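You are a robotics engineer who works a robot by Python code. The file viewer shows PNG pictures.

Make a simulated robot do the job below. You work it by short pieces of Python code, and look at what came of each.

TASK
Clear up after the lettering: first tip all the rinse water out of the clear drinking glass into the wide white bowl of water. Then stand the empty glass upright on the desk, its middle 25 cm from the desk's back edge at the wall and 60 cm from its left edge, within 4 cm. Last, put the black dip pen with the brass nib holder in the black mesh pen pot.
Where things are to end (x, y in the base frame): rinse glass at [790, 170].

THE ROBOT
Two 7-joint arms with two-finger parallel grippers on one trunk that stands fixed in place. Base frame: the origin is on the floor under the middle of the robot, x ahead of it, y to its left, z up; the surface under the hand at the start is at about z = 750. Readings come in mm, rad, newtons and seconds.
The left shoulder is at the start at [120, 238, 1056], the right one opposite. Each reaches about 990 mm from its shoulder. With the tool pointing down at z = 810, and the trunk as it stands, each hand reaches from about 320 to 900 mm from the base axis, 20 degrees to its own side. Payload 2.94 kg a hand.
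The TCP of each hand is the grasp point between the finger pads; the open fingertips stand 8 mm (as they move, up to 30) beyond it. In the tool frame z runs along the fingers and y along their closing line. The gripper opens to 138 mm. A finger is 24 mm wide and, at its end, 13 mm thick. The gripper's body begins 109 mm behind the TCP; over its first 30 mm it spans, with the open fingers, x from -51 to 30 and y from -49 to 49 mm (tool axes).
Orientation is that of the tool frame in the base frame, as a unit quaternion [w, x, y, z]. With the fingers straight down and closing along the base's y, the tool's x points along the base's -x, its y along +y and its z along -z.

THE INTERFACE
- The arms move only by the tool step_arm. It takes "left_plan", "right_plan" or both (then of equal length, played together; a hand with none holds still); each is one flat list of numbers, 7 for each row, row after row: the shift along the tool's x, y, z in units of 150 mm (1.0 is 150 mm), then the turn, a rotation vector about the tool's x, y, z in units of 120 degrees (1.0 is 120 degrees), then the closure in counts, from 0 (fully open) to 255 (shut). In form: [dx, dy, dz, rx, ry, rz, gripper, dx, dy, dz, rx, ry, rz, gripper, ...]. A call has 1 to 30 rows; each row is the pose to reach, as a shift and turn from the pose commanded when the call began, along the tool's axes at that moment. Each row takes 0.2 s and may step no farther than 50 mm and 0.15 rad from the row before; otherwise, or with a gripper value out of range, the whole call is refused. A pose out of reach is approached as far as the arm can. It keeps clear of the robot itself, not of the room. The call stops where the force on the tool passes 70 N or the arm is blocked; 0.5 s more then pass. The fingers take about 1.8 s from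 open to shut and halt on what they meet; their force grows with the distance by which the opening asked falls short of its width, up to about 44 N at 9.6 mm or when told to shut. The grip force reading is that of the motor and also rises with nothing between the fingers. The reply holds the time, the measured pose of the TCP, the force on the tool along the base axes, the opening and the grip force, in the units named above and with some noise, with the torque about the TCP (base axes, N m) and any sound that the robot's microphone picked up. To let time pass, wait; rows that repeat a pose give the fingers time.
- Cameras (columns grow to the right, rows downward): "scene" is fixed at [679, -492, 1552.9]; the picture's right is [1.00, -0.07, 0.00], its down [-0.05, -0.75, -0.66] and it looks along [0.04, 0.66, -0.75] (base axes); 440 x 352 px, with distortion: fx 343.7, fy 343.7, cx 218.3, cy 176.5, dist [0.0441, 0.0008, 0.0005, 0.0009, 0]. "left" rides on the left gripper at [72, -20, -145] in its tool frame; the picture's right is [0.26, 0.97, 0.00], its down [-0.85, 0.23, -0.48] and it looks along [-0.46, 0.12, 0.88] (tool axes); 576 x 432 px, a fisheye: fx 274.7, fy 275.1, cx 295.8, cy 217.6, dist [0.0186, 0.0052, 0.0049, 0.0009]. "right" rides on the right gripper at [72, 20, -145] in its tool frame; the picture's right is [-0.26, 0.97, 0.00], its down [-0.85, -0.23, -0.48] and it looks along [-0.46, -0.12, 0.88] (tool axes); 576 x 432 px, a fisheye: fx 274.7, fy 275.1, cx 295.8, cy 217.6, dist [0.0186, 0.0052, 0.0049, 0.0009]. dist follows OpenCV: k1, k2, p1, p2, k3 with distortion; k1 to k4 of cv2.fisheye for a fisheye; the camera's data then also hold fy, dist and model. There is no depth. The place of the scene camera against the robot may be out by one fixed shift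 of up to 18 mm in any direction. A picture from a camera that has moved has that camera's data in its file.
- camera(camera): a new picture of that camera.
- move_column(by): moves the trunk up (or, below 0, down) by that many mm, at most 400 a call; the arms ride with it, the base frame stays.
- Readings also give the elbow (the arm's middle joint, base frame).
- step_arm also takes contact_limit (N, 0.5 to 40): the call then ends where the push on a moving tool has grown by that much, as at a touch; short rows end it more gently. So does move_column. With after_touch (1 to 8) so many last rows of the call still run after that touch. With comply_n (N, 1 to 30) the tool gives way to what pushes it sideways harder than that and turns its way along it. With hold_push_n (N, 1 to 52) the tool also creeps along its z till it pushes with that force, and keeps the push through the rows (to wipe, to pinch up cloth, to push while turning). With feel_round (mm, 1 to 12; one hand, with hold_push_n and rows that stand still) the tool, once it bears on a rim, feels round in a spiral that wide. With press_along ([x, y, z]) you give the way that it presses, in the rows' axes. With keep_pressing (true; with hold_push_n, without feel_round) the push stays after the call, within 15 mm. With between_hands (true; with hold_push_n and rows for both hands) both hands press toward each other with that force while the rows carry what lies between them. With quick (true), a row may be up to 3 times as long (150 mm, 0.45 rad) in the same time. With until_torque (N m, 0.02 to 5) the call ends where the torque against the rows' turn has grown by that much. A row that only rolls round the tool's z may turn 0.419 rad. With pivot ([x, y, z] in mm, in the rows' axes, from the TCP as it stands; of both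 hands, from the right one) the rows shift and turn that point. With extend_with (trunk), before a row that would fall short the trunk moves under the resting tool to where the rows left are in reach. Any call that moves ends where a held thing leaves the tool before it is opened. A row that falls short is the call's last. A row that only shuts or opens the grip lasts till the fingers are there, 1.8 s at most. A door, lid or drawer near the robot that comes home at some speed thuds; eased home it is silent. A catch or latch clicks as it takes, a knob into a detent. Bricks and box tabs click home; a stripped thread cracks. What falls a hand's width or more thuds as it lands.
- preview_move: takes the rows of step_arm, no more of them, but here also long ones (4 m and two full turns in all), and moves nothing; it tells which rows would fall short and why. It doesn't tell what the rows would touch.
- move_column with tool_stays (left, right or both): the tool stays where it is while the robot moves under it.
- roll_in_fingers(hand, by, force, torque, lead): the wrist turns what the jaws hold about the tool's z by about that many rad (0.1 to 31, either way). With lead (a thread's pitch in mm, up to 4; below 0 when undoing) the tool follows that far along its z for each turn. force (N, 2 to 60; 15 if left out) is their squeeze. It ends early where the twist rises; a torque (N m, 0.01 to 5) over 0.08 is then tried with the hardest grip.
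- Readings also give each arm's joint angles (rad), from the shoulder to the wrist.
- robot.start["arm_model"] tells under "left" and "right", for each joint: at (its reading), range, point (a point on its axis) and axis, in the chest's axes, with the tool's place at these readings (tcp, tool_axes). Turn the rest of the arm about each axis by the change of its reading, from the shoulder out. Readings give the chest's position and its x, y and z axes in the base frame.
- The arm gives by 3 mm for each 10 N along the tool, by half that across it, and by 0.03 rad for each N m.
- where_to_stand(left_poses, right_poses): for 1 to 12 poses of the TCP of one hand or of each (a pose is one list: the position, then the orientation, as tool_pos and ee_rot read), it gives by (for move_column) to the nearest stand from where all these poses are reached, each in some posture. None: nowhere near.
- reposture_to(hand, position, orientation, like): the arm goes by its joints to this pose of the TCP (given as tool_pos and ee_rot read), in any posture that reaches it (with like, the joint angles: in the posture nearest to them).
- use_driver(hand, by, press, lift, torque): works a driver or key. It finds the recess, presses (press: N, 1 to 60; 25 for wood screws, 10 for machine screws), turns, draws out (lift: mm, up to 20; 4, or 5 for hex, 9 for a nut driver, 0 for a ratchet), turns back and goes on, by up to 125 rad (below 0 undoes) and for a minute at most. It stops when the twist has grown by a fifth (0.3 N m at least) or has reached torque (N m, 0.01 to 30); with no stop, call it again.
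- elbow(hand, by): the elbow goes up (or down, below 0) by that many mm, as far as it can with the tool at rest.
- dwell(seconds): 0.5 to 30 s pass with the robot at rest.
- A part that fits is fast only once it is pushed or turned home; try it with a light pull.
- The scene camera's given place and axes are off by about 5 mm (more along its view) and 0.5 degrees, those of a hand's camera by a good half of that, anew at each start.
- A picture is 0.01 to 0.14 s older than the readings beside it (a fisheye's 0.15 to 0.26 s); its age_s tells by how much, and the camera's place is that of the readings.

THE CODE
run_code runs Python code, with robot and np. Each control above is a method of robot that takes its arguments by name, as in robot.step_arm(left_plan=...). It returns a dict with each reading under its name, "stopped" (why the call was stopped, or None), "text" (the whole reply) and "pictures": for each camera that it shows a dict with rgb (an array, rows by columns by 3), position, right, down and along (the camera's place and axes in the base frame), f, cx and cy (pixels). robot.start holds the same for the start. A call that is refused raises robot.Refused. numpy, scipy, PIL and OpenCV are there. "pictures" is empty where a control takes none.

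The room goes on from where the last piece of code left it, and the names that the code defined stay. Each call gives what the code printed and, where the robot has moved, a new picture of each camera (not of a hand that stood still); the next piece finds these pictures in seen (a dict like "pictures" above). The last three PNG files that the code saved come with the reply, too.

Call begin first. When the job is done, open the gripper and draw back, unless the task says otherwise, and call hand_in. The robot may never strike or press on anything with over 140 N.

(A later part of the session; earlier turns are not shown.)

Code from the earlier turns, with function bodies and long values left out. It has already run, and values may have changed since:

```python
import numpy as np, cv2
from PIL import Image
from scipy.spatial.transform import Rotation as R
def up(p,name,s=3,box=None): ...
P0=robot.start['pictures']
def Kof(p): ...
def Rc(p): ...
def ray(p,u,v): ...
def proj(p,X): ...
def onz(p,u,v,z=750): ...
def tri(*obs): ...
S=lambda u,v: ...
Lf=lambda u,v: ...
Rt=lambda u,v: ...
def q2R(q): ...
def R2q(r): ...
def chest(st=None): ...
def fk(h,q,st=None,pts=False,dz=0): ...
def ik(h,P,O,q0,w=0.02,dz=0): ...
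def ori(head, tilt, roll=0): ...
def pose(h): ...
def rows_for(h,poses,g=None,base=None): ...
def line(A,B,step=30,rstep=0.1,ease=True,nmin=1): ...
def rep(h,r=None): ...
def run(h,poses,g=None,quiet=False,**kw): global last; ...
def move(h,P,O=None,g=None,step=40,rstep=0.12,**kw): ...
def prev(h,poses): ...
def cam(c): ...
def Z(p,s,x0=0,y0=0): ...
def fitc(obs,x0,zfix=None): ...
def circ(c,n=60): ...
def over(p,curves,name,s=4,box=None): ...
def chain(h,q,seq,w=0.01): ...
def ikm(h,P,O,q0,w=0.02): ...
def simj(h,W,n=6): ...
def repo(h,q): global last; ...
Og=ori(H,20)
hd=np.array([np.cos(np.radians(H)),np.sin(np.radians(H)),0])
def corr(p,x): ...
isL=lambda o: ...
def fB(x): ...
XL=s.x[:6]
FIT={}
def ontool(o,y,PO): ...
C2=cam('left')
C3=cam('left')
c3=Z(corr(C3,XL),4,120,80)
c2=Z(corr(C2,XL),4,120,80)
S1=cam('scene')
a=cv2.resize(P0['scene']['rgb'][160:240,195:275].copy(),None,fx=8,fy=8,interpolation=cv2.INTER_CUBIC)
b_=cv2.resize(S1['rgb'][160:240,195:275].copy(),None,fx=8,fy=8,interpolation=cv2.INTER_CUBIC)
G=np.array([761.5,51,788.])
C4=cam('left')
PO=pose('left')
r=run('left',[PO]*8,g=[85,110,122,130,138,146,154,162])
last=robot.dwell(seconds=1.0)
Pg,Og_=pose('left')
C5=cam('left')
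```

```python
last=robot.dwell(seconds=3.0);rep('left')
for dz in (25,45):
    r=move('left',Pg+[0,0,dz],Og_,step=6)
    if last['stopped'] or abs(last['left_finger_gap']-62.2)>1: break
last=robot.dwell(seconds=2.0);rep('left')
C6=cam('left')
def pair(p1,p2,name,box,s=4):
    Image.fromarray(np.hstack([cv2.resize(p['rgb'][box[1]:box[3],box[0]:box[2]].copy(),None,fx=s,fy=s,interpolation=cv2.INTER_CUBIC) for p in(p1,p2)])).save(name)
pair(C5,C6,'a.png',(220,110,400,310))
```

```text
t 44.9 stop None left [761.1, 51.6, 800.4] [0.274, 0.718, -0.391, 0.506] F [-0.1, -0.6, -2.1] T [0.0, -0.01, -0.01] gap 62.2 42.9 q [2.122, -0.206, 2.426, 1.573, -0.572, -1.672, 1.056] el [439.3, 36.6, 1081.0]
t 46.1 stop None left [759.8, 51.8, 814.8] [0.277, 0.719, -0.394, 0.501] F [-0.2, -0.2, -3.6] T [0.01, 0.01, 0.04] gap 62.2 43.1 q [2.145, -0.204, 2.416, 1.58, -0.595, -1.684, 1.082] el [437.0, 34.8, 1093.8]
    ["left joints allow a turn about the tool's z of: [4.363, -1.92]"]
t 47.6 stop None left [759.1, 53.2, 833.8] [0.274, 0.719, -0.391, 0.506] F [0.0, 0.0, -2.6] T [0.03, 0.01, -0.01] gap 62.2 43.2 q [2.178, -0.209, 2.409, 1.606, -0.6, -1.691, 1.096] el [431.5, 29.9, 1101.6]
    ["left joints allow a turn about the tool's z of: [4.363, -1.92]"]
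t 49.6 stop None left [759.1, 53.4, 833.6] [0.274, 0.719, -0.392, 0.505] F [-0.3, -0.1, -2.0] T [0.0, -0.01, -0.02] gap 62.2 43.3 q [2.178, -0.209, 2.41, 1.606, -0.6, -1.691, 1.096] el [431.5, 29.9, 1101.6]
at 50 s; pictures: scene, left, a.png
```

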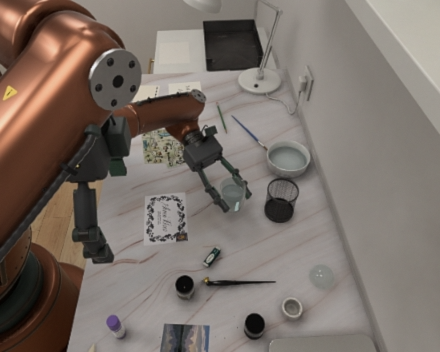

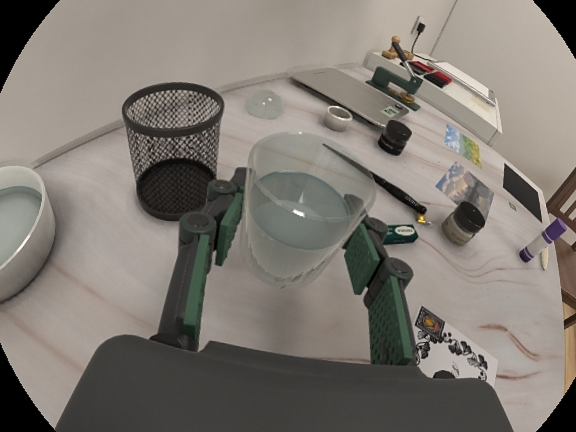

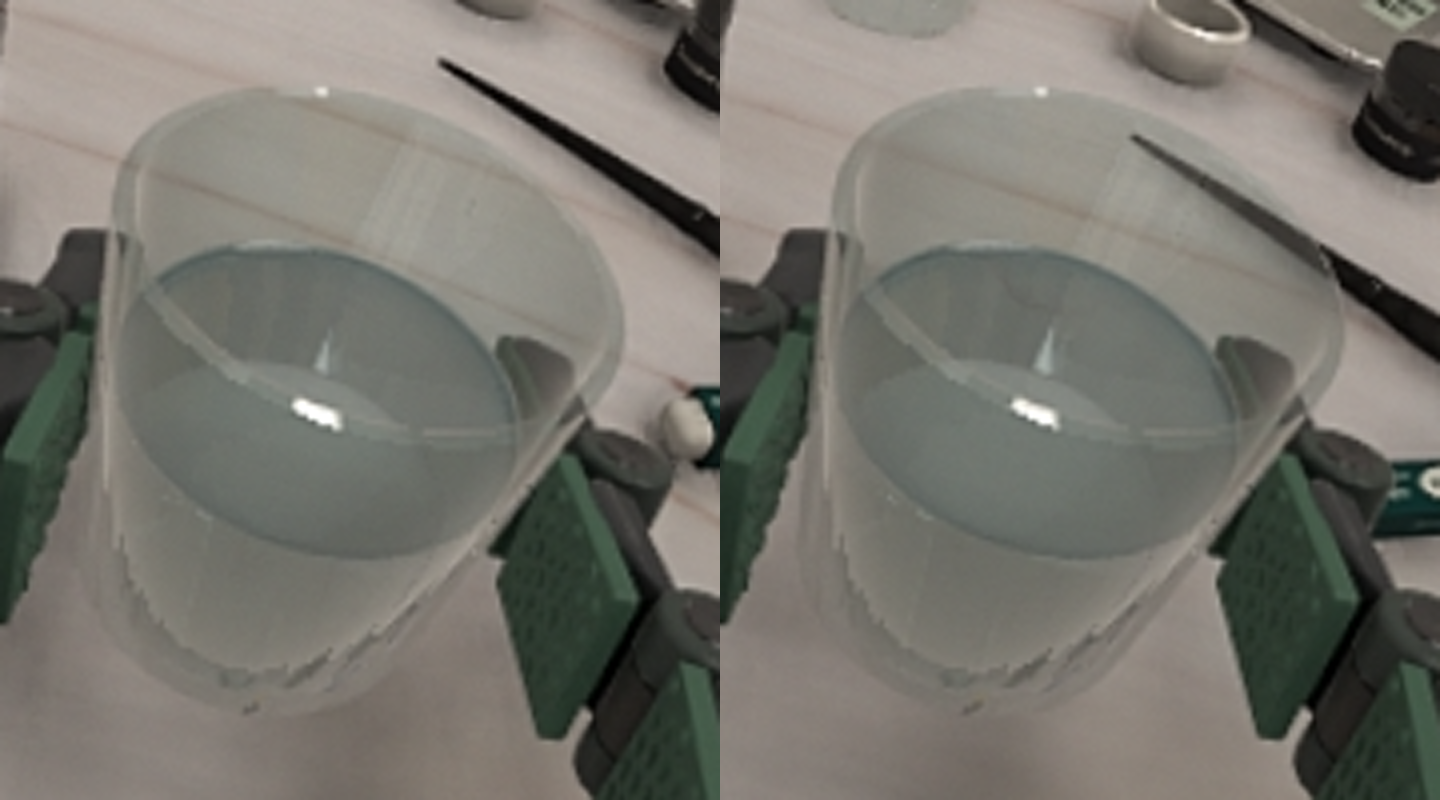

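```python
gb=Og_.inv().apply(np.array([762.0,51.0,750.])-Pg);ga=Og_.inv().apply([0,0,1.]);print(gb,ga)
e1=np.cross(ga,[0,1,0]);e1/=np.linalg.norm(e1);e2=np.cross(ga,e1)
tt=np.linspace(0,2*np.pi,72)[:,None]
rimT=gb+75*ga+34*(np.cos(tt)*e1+np.sin(tt)*e2);baseT=gb+30*(np.cos(tt)*e1+np.sin(tt)*e2)
fing=np.array([[x,s*y,z] for x in(-13,13) for s in(-1,1) for y,z in[(31,30),(46,30),(58,-15),(66,-55)]])
body=np.array([[x,y,z] for x in(-51,30) for y in(-50,50) for z in(-109,-160)]+[[72+a,-20+b,-145+c] for a in(-25,25) for b in(-25,25) for c in(-30,20)])
BOWL=np.array([949,231.]);HP=5
def pourpose(phi,lipxy=None,zmin=813,lipmin=828):
    O=ori(HP,20,phi);a=O.apply(ga)
    O1=ori(HP,20,max(phi,25));a1_=O1.apply(ga);d=np.r_[a1_[:2],0];d/=np.linalg.norm(d)
    w=d-a*(d@a)-np.array([0,0,1.])+a*a[2] if phi<25 else -np.array([0,0,1.])+a*a[2]
    w/=np.linalg.norm(w)
    lip=O.apply(gb+75*ga)+33*w
    back=np.interp(phi,[0,45,90,120],[14,14,8,2])
    L=BOWL-d[:2]*back if lipxy is None else lipxy
    low=min(O.apply(baseT)[:,2].min(),O.apply(rimT)[:,2].min(),O.apply(fing)[:,2].min())
    z=max(zmin-low,lipmin-lip[2])
    return np.r_[L-lip[:2],z],O,lip,a
q=np.array([2.17,-0.02,2.4,1.28,-0.53,-0.64,1.5])
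for phi in range(0,141,10):
    P,O,lip,a=pourpose(phi);q,e,m=ikm('left',P,O,q)
    allp=O.apply(np.vstack([rimT,baseT,fing]))+P
    print(phi,'tilt',round(np.degrees(np.arccos(a[2]))),P.round(),'lip',(P+lip).round(),'xmax',allp[:,0].max().round(),'bodyz',(O.apply(body)+P)[:,2].min().round(),q.round(2),round(e,1),round(m,2))
```

```text
[-36.139  -1.403  14.444] [ 0.941  0.003 -0.34 ]
0 tilt 0 [947. 277. 852.] lip [949. 245. 888.] xmax 983.0 bodyz 841.0 [ 2.07 -0.16  2.23  1.32 -0.44 -0.6   1.66] 0.0 0.24
10 tilt 10 [946. 282. 856.] lip [949. 245. 886.] xmax 982.0 bodyz 838.0 [ 2.07 -0.15  2.22  1.33 -0.45 -0.61  1.49] 0.0 0.25
20 tilt 19 [946. 287. 859.] lip [949. 245. 883.] xmax 982.0 bodyz 835.0 [ 2.07 -0.15  2.21  1.32 -0.46 -0.62  1.32] 0.0 0.26
30 tilt 28 [948. 290. 861.] lip [949. 245. 878.] xmax 984.0 bodyz 833.0 [ 2.07 -0.14  2.21  1.32 -0.46 -0.62  1.16] 0.0 0.26
40 tilt 38 [950. 292. 861.] lip [949. 245. 871.] xmax 989.0 bodyz 832.0 [ 2.06 -0.13  2.2   1.31 -0.47 -0.62  0.99] 0.0 0.27
50 tilt 47 [952. 292. 864.] lip [950. 244. 866.] xmax 993.0 bodyz 835.0 [ 2.06 -0.13  2.2   1.3  -0.48 -0.61  0.83] 0.0 0.27
60 tilt 56 [954. 291. 867.] lip [950. 243. 860.] xmax 997.0 bodyz 839.0 [ 2.06 -0.13  2.19  1.29 -0.49 -0.61  0.67] 0.0 0.27
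70 tilt 65 [956. 287. 868.] lip [951. 242. 854.] xmax 1000.0 bodyz 845.0 [ 2.06 -0.13  2.19  1.28 -0.5  -0.59  0.5 ] 0.0 0.27
80 tilt 75 [957. 283. 868.] lip [951. 240. 847.] xmax 1002.0 bodyz 851.0 [ 2.07 -0.14  2.2   1.27 -0.51 -0.58  0.34] 0.0 0.27
90 tilt 83 [959. 278. 866.] lip [951. 239. 839.] xmax 1004.0 bodyz 857.0 [ 2.07 -0.14  2.2   1.26 -0.51 -0.57  0.16] 0.0 0.26
100 tilt 92 [959. 270. 868.] lip [951. 237. 834.] xmax 1004.0 bodyz 854.0 [ 2.08 -0.15  2.21  1.26 -0.51 -0.56 -0.  ] 0.0 0.25
110 tilt 101 [959. 263. 868.] lip [950. 235. 829.] xmax 1004.0 bodyz 852.0 [ 2.08 -0.16  2.22  1.26 -0.52 -0.54 -0.18] 0.0 0.24
120 tilt 109 [958. 255. 871.] lip [950. 233. 828.] xmax 1003.0 bodyz 853.0 [ 2.1  -0.17  2.23  1.26 -0.53 -0.53 -0.35] 0.0 0.23
130 tilt 117 [957. 248. 874.] lip [950. 233. 828.] xmax 1004.0 bodyz 854.0 [ 2.11 -0.18  2.24  1.27 -0.54 -0.52 -0.52] 0.0 0.22
140 tilt 124 [956. 243. 876.] lip [950. 233. 828.] xmax 1003.0 bodyz 845.0 [ 2.12 -0.19  2.25  1.28 -0.54 -0.51 -0.69] 0.0 0.22
at 50 s; pictures: none, as the robot has not moved
```

```python
def ok(): return (not last['stopped']) and abs(last['left_finger_gap']-62.2)<1.5
r=move('left',[780,170,862],ori(-40,20),step=16,rstep=0.05)
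if ok():
    P,O,_,_=pourpose(0);P[2]=862
    prev('left',[(P,O)]+[pourpose(a)[:2] for a in range(20,141,20)])
    r=move('left',P,O,step=16,rstep=0.06)
last=robot.dwell(seconds=2.0);rep('left')
D0=cam('left');over(corr(D0,XL),[circ(FIT['bowl']),pose('left')[1].apply(rimT)+pose('left')[0]],'a.png',2.5)
up(cam('scene'),'b.png',6,(200,90,360,220))
```

```text
t 52.6 stop None left [780.7, 167.6, 861.2] [0.197, 0.771, -0.278, 0.537] F [-0.2, 0.4, -3.3] T [-0.02, -0.02, -0.02] gap 62.2 42.9 q [2.176, -0.133, 2.323, 1.733, -0.553, -1.63, 1.183] el [444.6, 54.3, 1116.7]
    ["left joints allow a turn about the tool's z of: [4.712, -1.92]"]
every row is in reach
t 57.9 stop None left [948.1, 277.5, 861.0] [-0.024, 0.818, 0.035, 0.574] F [-0.8, -1.4, -2.0] T [0.01, -0.05, 0.01] gap 62.2 43.2 q [2.08, -0.155, 2.231, 1.325, -0.45, -0.602, 1.66] el [447.9, 58.4, 1086.4]
    ["left joints allow a turn about the tool's z of: [6.283, -1.745]"]
t 59.9 stop None left [946.7, 277.1, 862.2] [-0.024, 0.817, 0.035, 0.575] F [-0.3, 0.3, -2.2] T [-0.01, 0.0, 0.03] gap 62.2 42.4 q [2.084, -0.157, 2.232, 1.328, -0.45, -0.604, 1.66] el [450.5, 57.3, 1085.4]
at 60 s; pictures: scene, left, a.png, b.png
```

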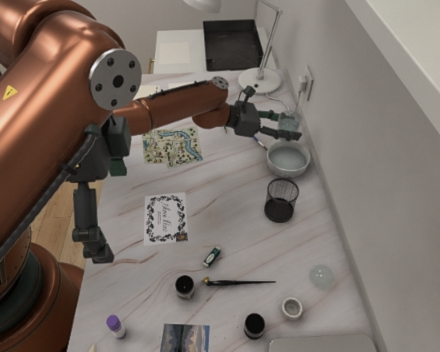

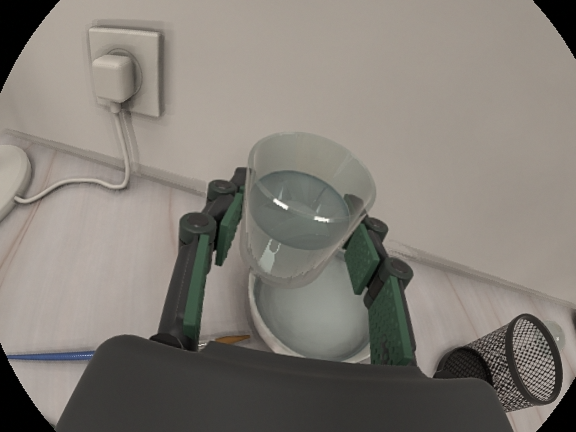

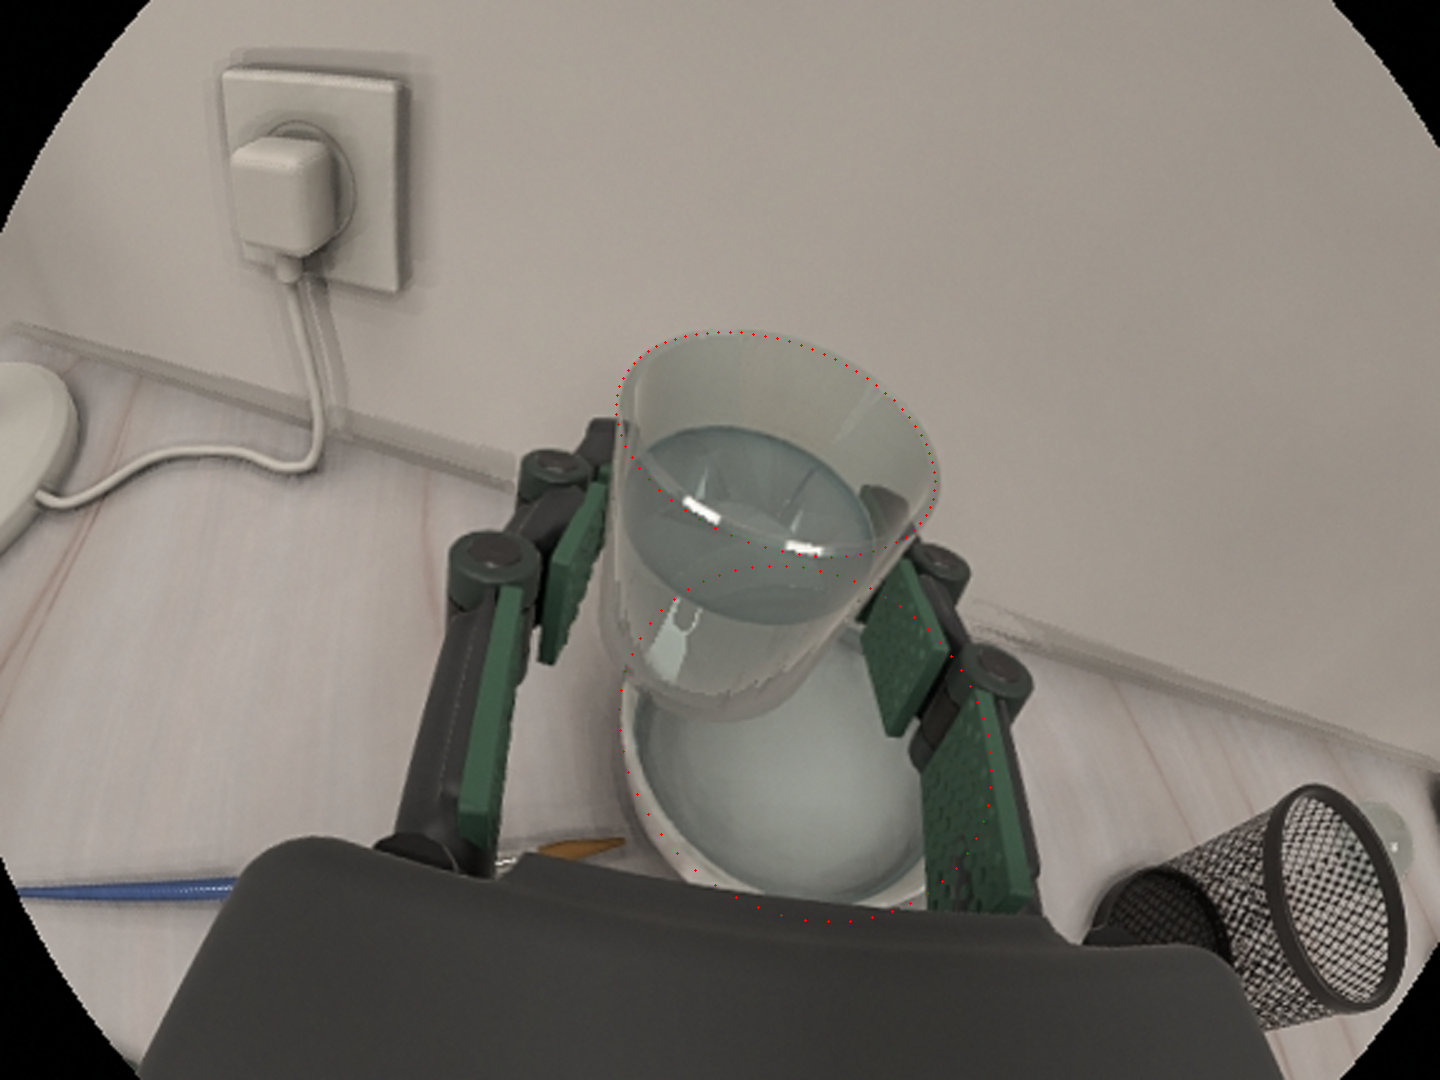

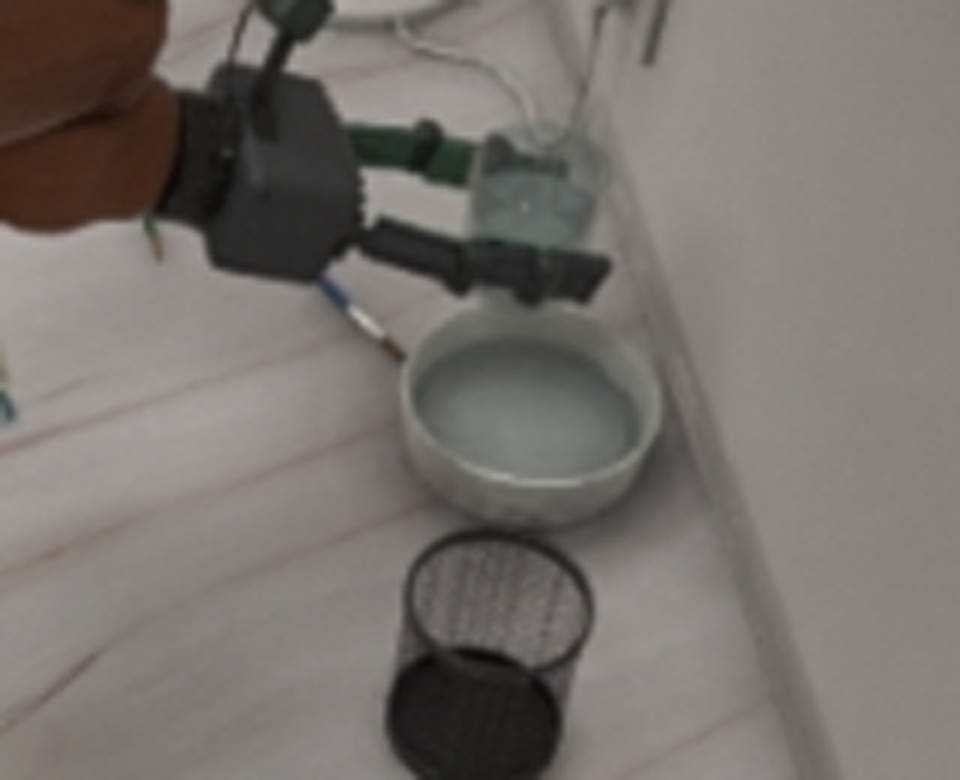

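```python
d0=Z(corr(D0,XL),2.5)
print('wall',onz(*d0(480,478)),onz(*d0(1200,705)))
def dfing(pt):
    a=np.maximum(np.abs(pt-[0,38.5,9.5])-[12,7.5,18.5],0);d1=np.linalg.norm(a)
    rr=np.hypot(pt[1]-46,pt[2]+15)-10;d2=np.hypot(max(rr,0),max(abs(pt[0])-13,0))
    return min(d1,d2)
for phi in range(40,131,10):
    P,O,lip,a=pourpose(phi);d=np.r_[a[:2],0];d/=np.linalg.norm(d)
    out=[]
    for v in (0,100,200):
        out.append(round(min(dfing(O.inv().apply(lip+d*v*t-np.array([0,0,4905*t*t]))) for t in np.linspace(0,.12,60)),1))
    print(phi,O.inv().apply(lip).round(),out)
def pp(phi):
    P,O,_,_=pourpose(phi);P[2]=max(P[2],862);return P,O
r=run('left',[pp(a) for a in 34*(1-np.cos(np.pi*np.arange(1,15)/14))/2])
D1=cam('left');over(corr(D1,XL),[circ(FIT['bowl']),pose('left')[1].apply(rimT)+pose('left')[0]],'a.png',2.5)
```

```text
wall [1042.837  392.489  750.   ] [1039.279   -9.886  750.   ]
40 [36. 32. -7.] [np.float64(4.2), np.float64(11.2), np.float64(16.2)]
50 [36. 31. -6.] [np.float64(9.1), np.float64(15.6), np.float64(20.9)]
60 [37. 31. -5.] [np.float64(13.8), np.float64(20.1), np.float64(24.5)]
70 [37. 31. -4.] [np.float64(18.3), np.float64(24.4), np.float64(24.9)]
80 [37. 31. -2.] [np.float64(22.3), np.float64(25.4), np.float64(25.4)]
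90 [38. 30. -1.] [np.float64(26.0), np.float64(26.0), np.float64(26.0)]
100 [39. 29.  1.] [np.float64(26.6), np.float64(26.6), np.float64(26.6)]
110 [39. 28.  3.] [np.float64(27.4), np.float64(27.4), np.float64(27.4)]
120 [40. 27.  5.] [np.float64(28.3), np.float64(28.3), np.float64(28.3)]
130 [41. 25.  7.] [np.float64(29.5), np.float64(29.5), np.float64(29.5)]
t 63.1 stop None left [947.6, 290.1, 863.2] [-0.189, 0.794, -0.203, 0.541] F [-0.6, -0.2, -3.3] T [-0.01, -0.03, 0.0] gap 62.2 43.2 q [1.948, -0.227, 1.979, 1.319, -0.466, -0.663, 1.311] el [445.5, 52.0, 1041.6]
    ["left joints allow a turn about the tool's z of: [6.283, -2.269]"]
at 64 s; pictures: scene, left, a.png
```

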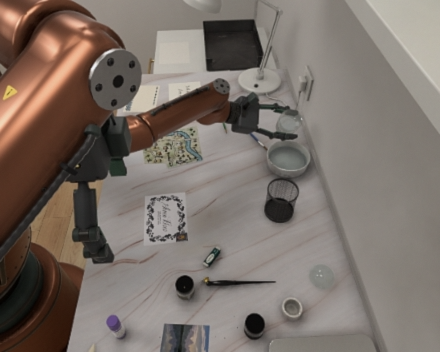

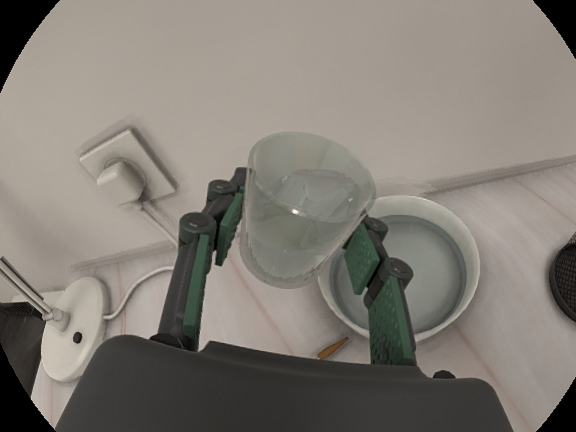

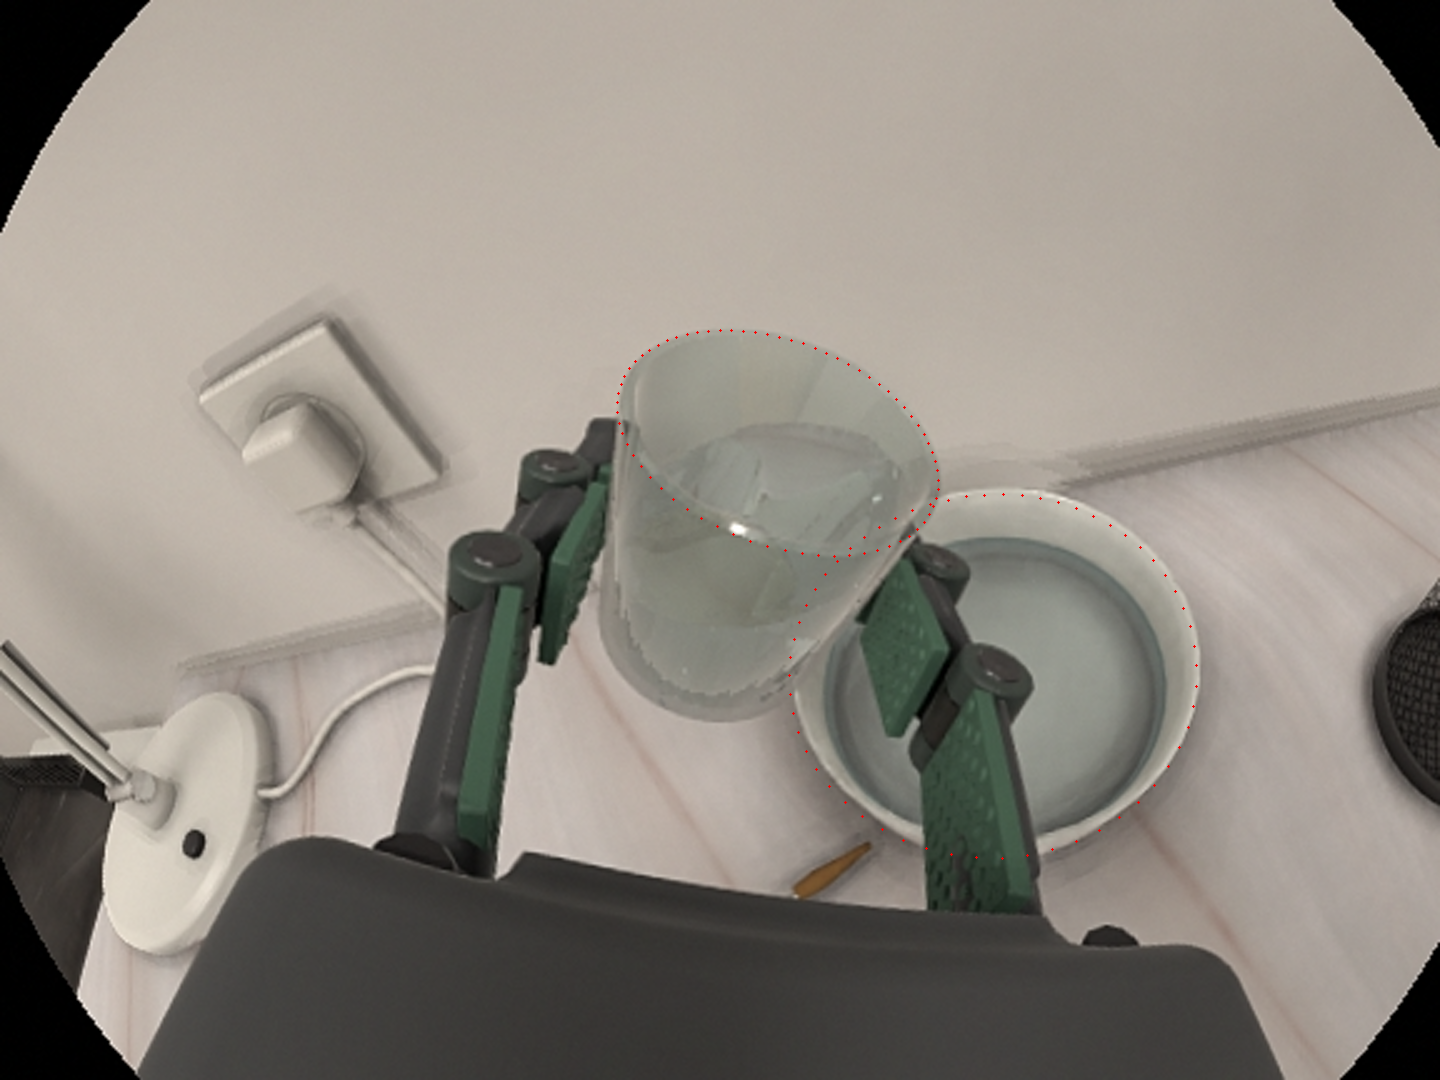

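```python
r=run('left',[pp(a) for a in np.linspace(34,112,31)[1:]])
D2=r['pictures'].get('left') or cam('left');up(D2,'a.png',2.5)
up(r['pictures'].get('scene') or cam('scene'),'b.png',6,(200,90,360,220))
```

```text
t 70.2 stop None left [959.8, 260.9, 868.2] [0.491, -0.485, 0.659, -0.299] F [-0.4, -0.1, -0.9] T [-0.03, 0.01, 0.01] gap 62.2 42.6 q [1.653, -0.337, 1.438, 1.269, -0.508, -0.682, 0.445] el [423.9, 45.7, 946.8]
    ["left joints allow a turn about the tool's z of: [6.283, -3.665]"]
at 70 s; pictures: scene, left, a.png, b.png
```

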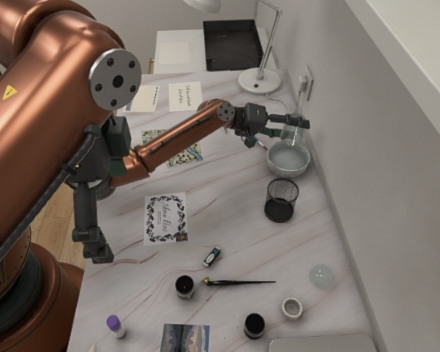

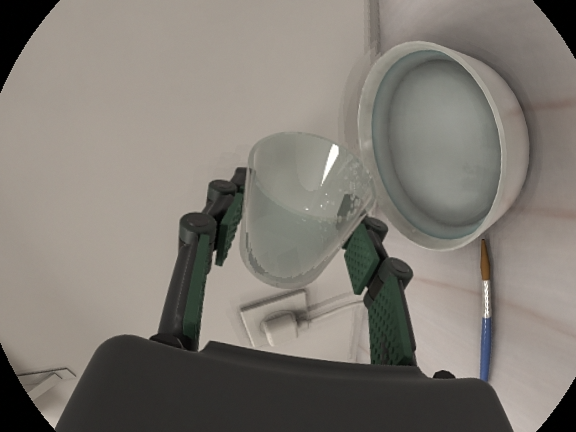

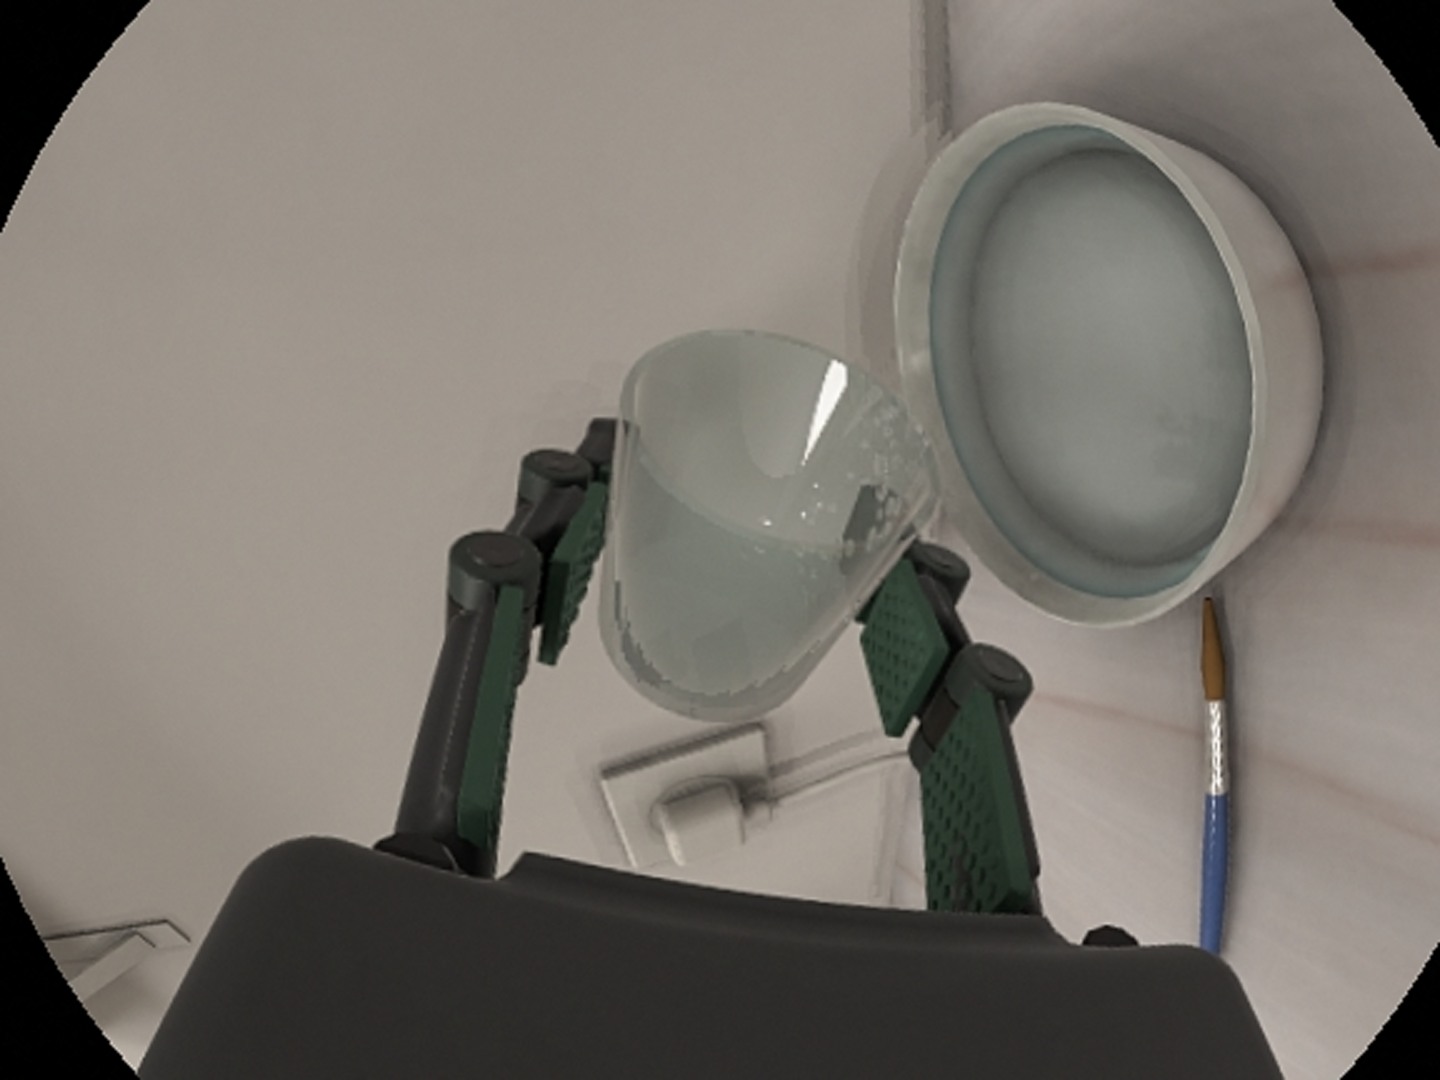

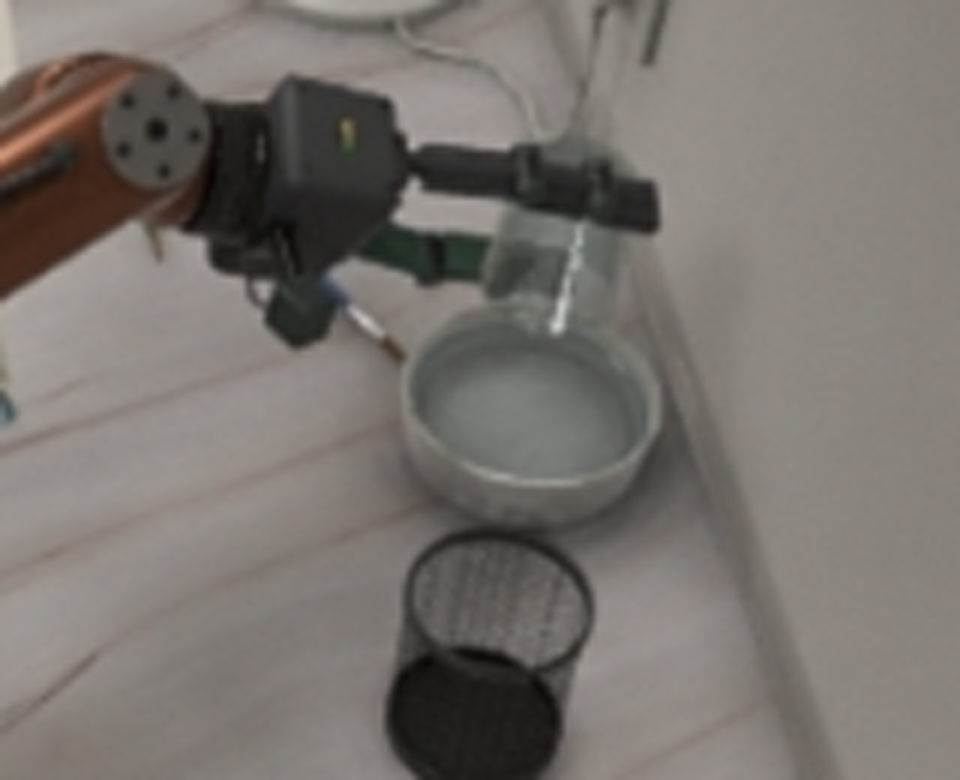

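```python
r=run('left',[pp(a) for a in np.linspace(112,144,13)[1:]])
last=robot.dwell(seconds=8.0);rep('left')
D3=cam('left');up(D3,'a.png',4,(200,20,540,320))
```

```text
t 73.2 stop None left [954.9, 240.1, 875.7] [0.552, -0.289, 0.767, -0.154] F [-1.2, -0.5, -0.9] T [-0.01, -0.02, 0.0] gap 62.2 42.4 q [1.56, -0.37, 1.248, 1.288, -0.541, -0.716, 0.068] el [416.3, 40.9, 917.7]
    ["left joints allow a turn about the tool's z of: [6.109, -4.189]"]
t 81.2 stop None left [955.1, 240.3, 875.9] [0.552, -0.289, 0.767, -0.154] F [-0.2, 0.9, -2.0] T [-0.05, -0.01, 0.0] gap 62.2 41.7 q [1.562, -0.368, 1.248, 1.286, -0.543, -0.716, 0.07] el [416.3, 40.9, 917.7]
at 81 s; pictures: scene, left, a.png
```

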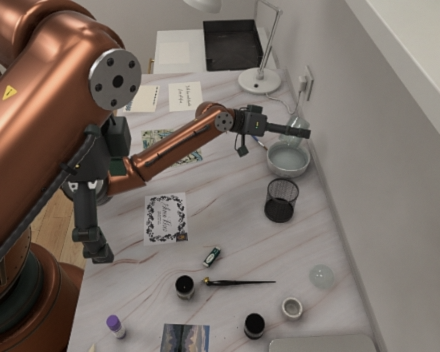

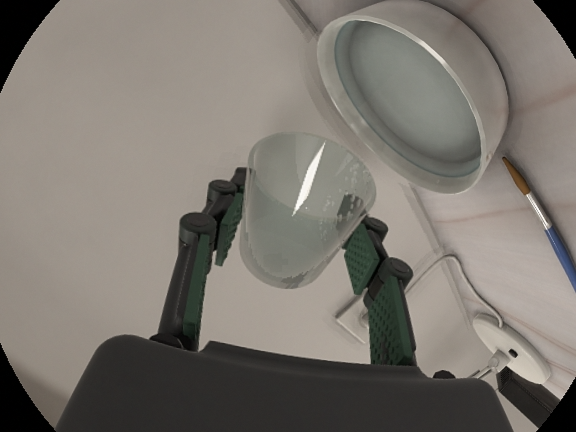

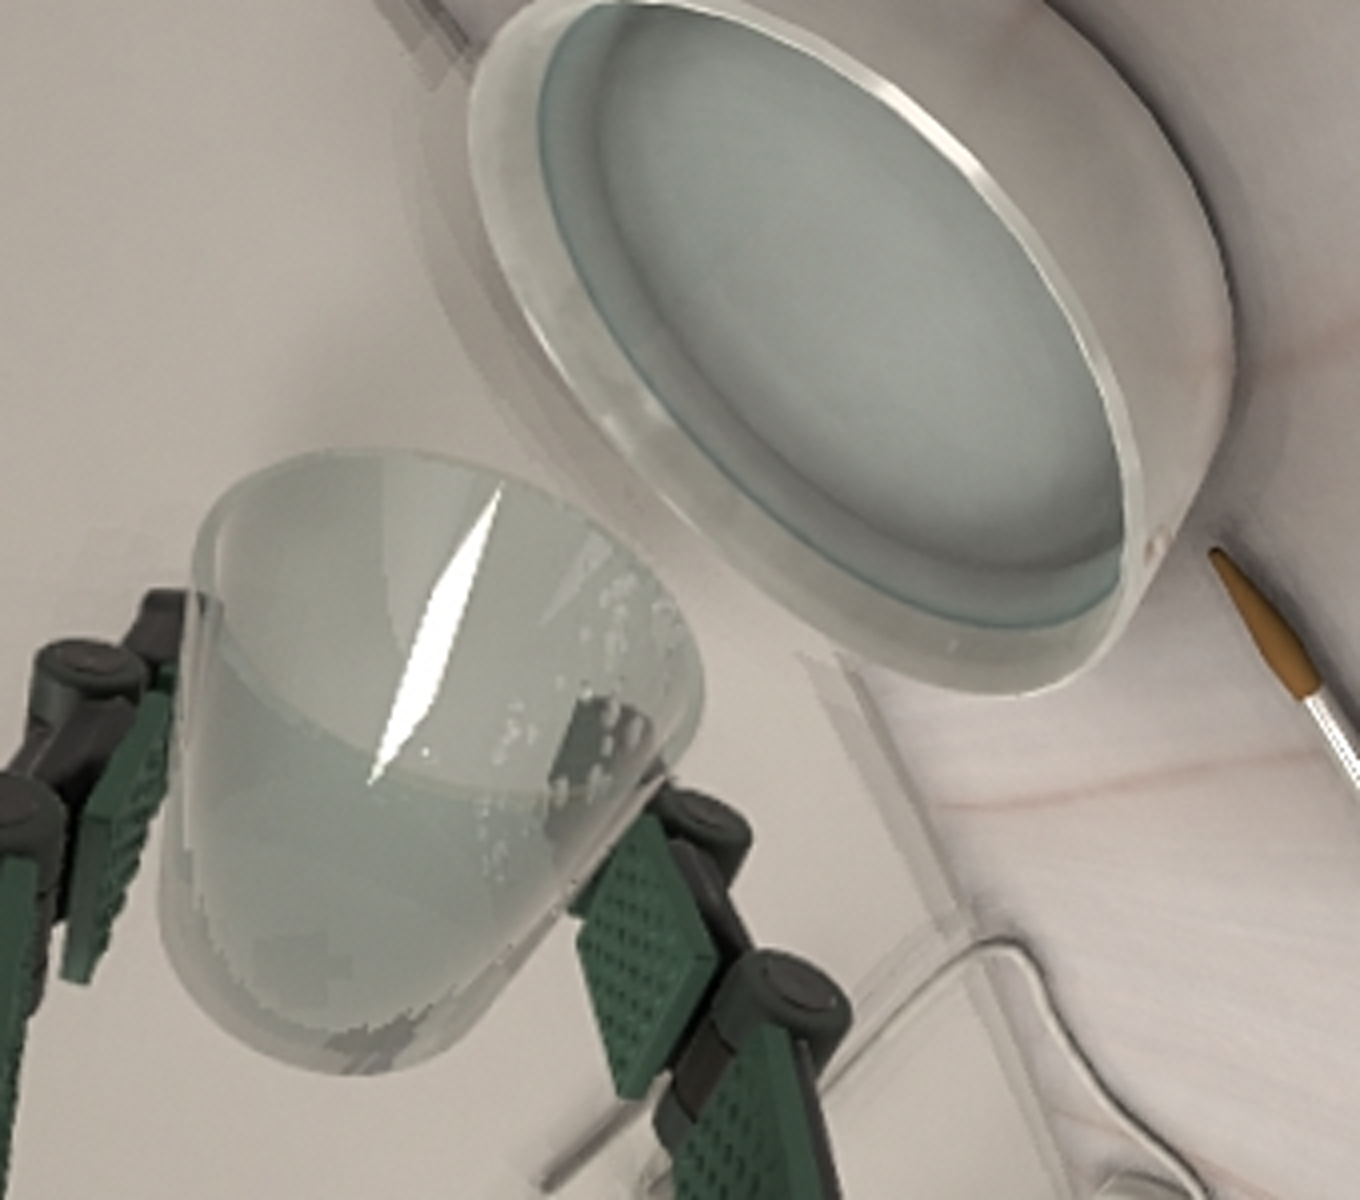

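```python
r=run('left',[pp(a) for a in 144*(1+np.cos(np.pi*np.arange(1,31)/30))/2*1.0])
last=robot.dwell(seconds=1.5);rep('left')
D4=cam('left');pair(D0,D4,'a.png',(210,110,410,370),3.5)
Op=R.from_rotvec([0,0,np.radians(17)])*Og_
Pp=np.array([790,170,750.])-Op.apply(gb);print(Pp)
if ok():
    prev('left',[(Pp+[0,0,72],Op),(Pp,Op)])
    r=move('left',Pp+[0,0,72],Op,step=20,rstep=0.07)
```

```text
t 87.5 stop None left [946.9, 277.2, 861.5] [-0.028, 0.82, 0.033, 0.571] F [0.4, 0.1, -0.9] T [0.03, 0.0, 0.0] gap 62.2 42.6 q [2.082, -0.157, 2.229, 1.323, -0.471, -0.593, 1.676] el [450.3, 55.3, 1085.5]
    ["left joints allow a turn about the tool's z of: [6.283, -1.745]"]
t 89.0 stop None left [947.0, 277.3, 861.5] [-0.028, 0.819, 0.034, 0.571] F [-0.1, -0.3, -1.7] T [-0.04, -0.01, -0.02] gap 62.2 42.5 q [2.082, -0.157, 2.229, 1.323, -0.471, -0.592, 1.676] el [450.3, 55.3, 1085.5]
[788.162 169.856 788.9  ]
every row is in reach
t 93.0 stop None left [786.5, 170.6, 861.9] [0.197, 0.77, -0.28, 0.539] F [-0.3, -0.7, -1.4] T [-0.03, 0.03, -0.01] gap 62.2 42.0 q [2.079, -0.204, 2.171, 1.726, -0.449, -1.688, 1.295] el [442.0, 44.9, 1082.5]
    ["left joints allow a turn about the tool's z of: [6.283, -1.92]"]
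at 93 s; pictures: scene, left, a.png
```

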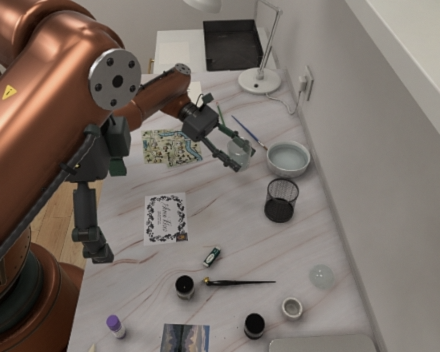

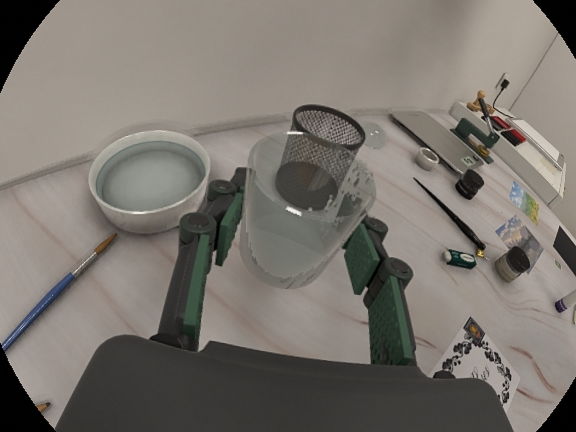

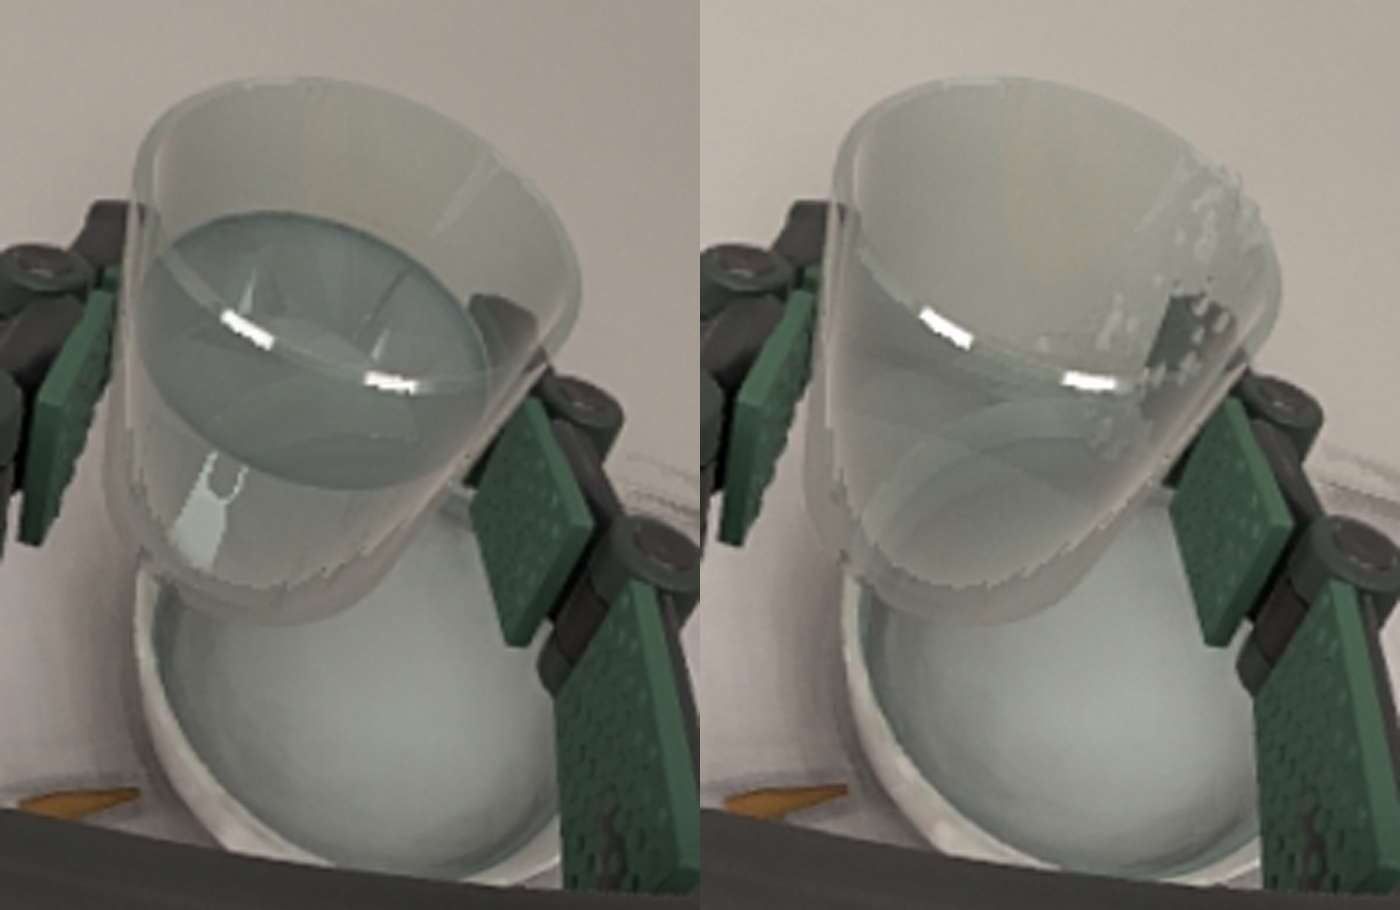

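```python
r=move('left',Pp+[0,0,10],Op,step=15)
A=pose('left')
r=run('left',line(A,(Pp+[0,0,-3],Op),step=1.5,ease=False),contact_limit=3.5)
last=robot.dwell(seconds=1.0);rep('left')
```

```text
t 94.7 stop None left [790.5, 168.6, 797.5] [0.2, 0.767, -0.279, 0.542] F [0.1, -0.8, -2.1] T [0.02, 0.0, -0.02] gap 62.2 42.3 q [1.97, -0.204, 2.206, 1.669, -0.36, -1.663, 1.227] el [451.0, 54.2, 1043.1]
    ["left joints allow a turn about the tool's z of: [6.283, -1.92]"]
t 97.2 stop stopped in row 8 (left hand): the force on the tool changed by as much as was asked; the commanded pose now lies on the row's line, as far along as the tool got left [787.8, 169.7, 788.0] [0.198, 0.768, -0.282, 0.54] F [-0.1, -0.2, -1.2] T [-0.02, -0.01, 0.02] gap 62.2 42.2 q [1.955, -0.208, 2.204, 1.669, -0.353, -1.66, 1.215] el [451.9, 56.2, 1037.6]
    ["left joints allow a turn about the tool's z of: [6.283, -1.92]", "stopped in row 8 (left hand): the force on the tool changed by as much as was asked; the commanded pose now lies on the row's line, as far along as the tool got"]
t 98.2 stop None left [787.6, 169.5, 788.1] [0.198, 0.768, -0.282, 0.54] F [0.4, -0.7, -1.1] T [-0.01, -0.01, 0.01] gap 62.2 42.8 q [1.955, -0.208, 2.204, 1.669, -0.353, -1.66, 1.213] el [449.5, 55.1, 1038.4]
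at 98 s; pictures: scene, left
```

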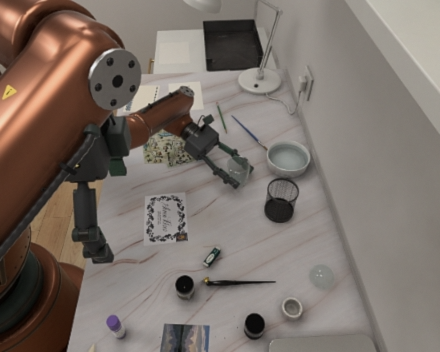

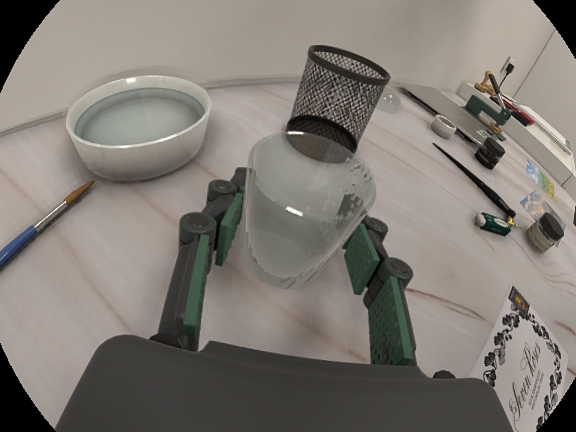

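```python
P,O=pose('left')
r=run('left',[(P+[0,0,-0.6],O)]*3)
PO=pose('left')
r=run('left',[PO]*7,g=[150,142,134,122,105,80,55])
hd2=O.apply([0,0,1]);hd2[2]=0;hd2/=np.linalg.norm(hd2)
A=pose('left');m1=(A[0]-hd2*60+[0,0,25],O);m2=(A[0]-hd2*75+[0,0,110],O)
prev('left',[m1,m2])
r=run('left',line(A,m1,15)+line(m1,m2,25))
E1=cam('left');over(corr(E1,XL),[circ([790,170,824,34]),circ([790,170,750,30]),circ(FIT['bowl'])],'a.png',2.5)
```

```text
t 98.9 stop None left [788.0, 169.4, 788.0] [0.198, 0.768, -0.282, 0.54] F [0.3, 0.3, 0.5] T [-0.03, 0.04, 0.0] gap 62.2 42.6 q [1.955, -0.208, 2.204, 1.665, -0.353, -1.658, 1.215] el [449.9, 52.0, 1037.7]
    ["left joints allow a turn about the tool's z of: [6.283, -1.92]"]
t 102.2 stop None left [787.8, 169.6, 787.7] [0.198, 0.769, -0.281, 0.539] F [0.2, 0.6, 0.2] T [0.02, 0.01, 0.03] gap 107.5 0.1 q [1.953, -0.208, 2.204, 1.663, -0.354, -1.656, 1.218] el [449.9, 52.0, 1037.7]
    ["left joints allow a turn about the tool's z of: [6.283, -1.92]"]
every row is in reach
t 105.3 stop None left [732.6, 219.4, 897.8] [0.198, 0.769, -0.281, 0.539] F [0.3, 0.0, 0.0] T [0.0, 0.0, 0.01] gap 107.5 0.0 q [2.093, -0.155, 2.087, 1.887, -0.513, -1.897, 1.272] el [447.7, 59.5, 1094.6]
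    ["left joints allow a turn about the tool's z of: [4.538, -2.094]"]
at 105 s; pictures: scene, left, a.png
```

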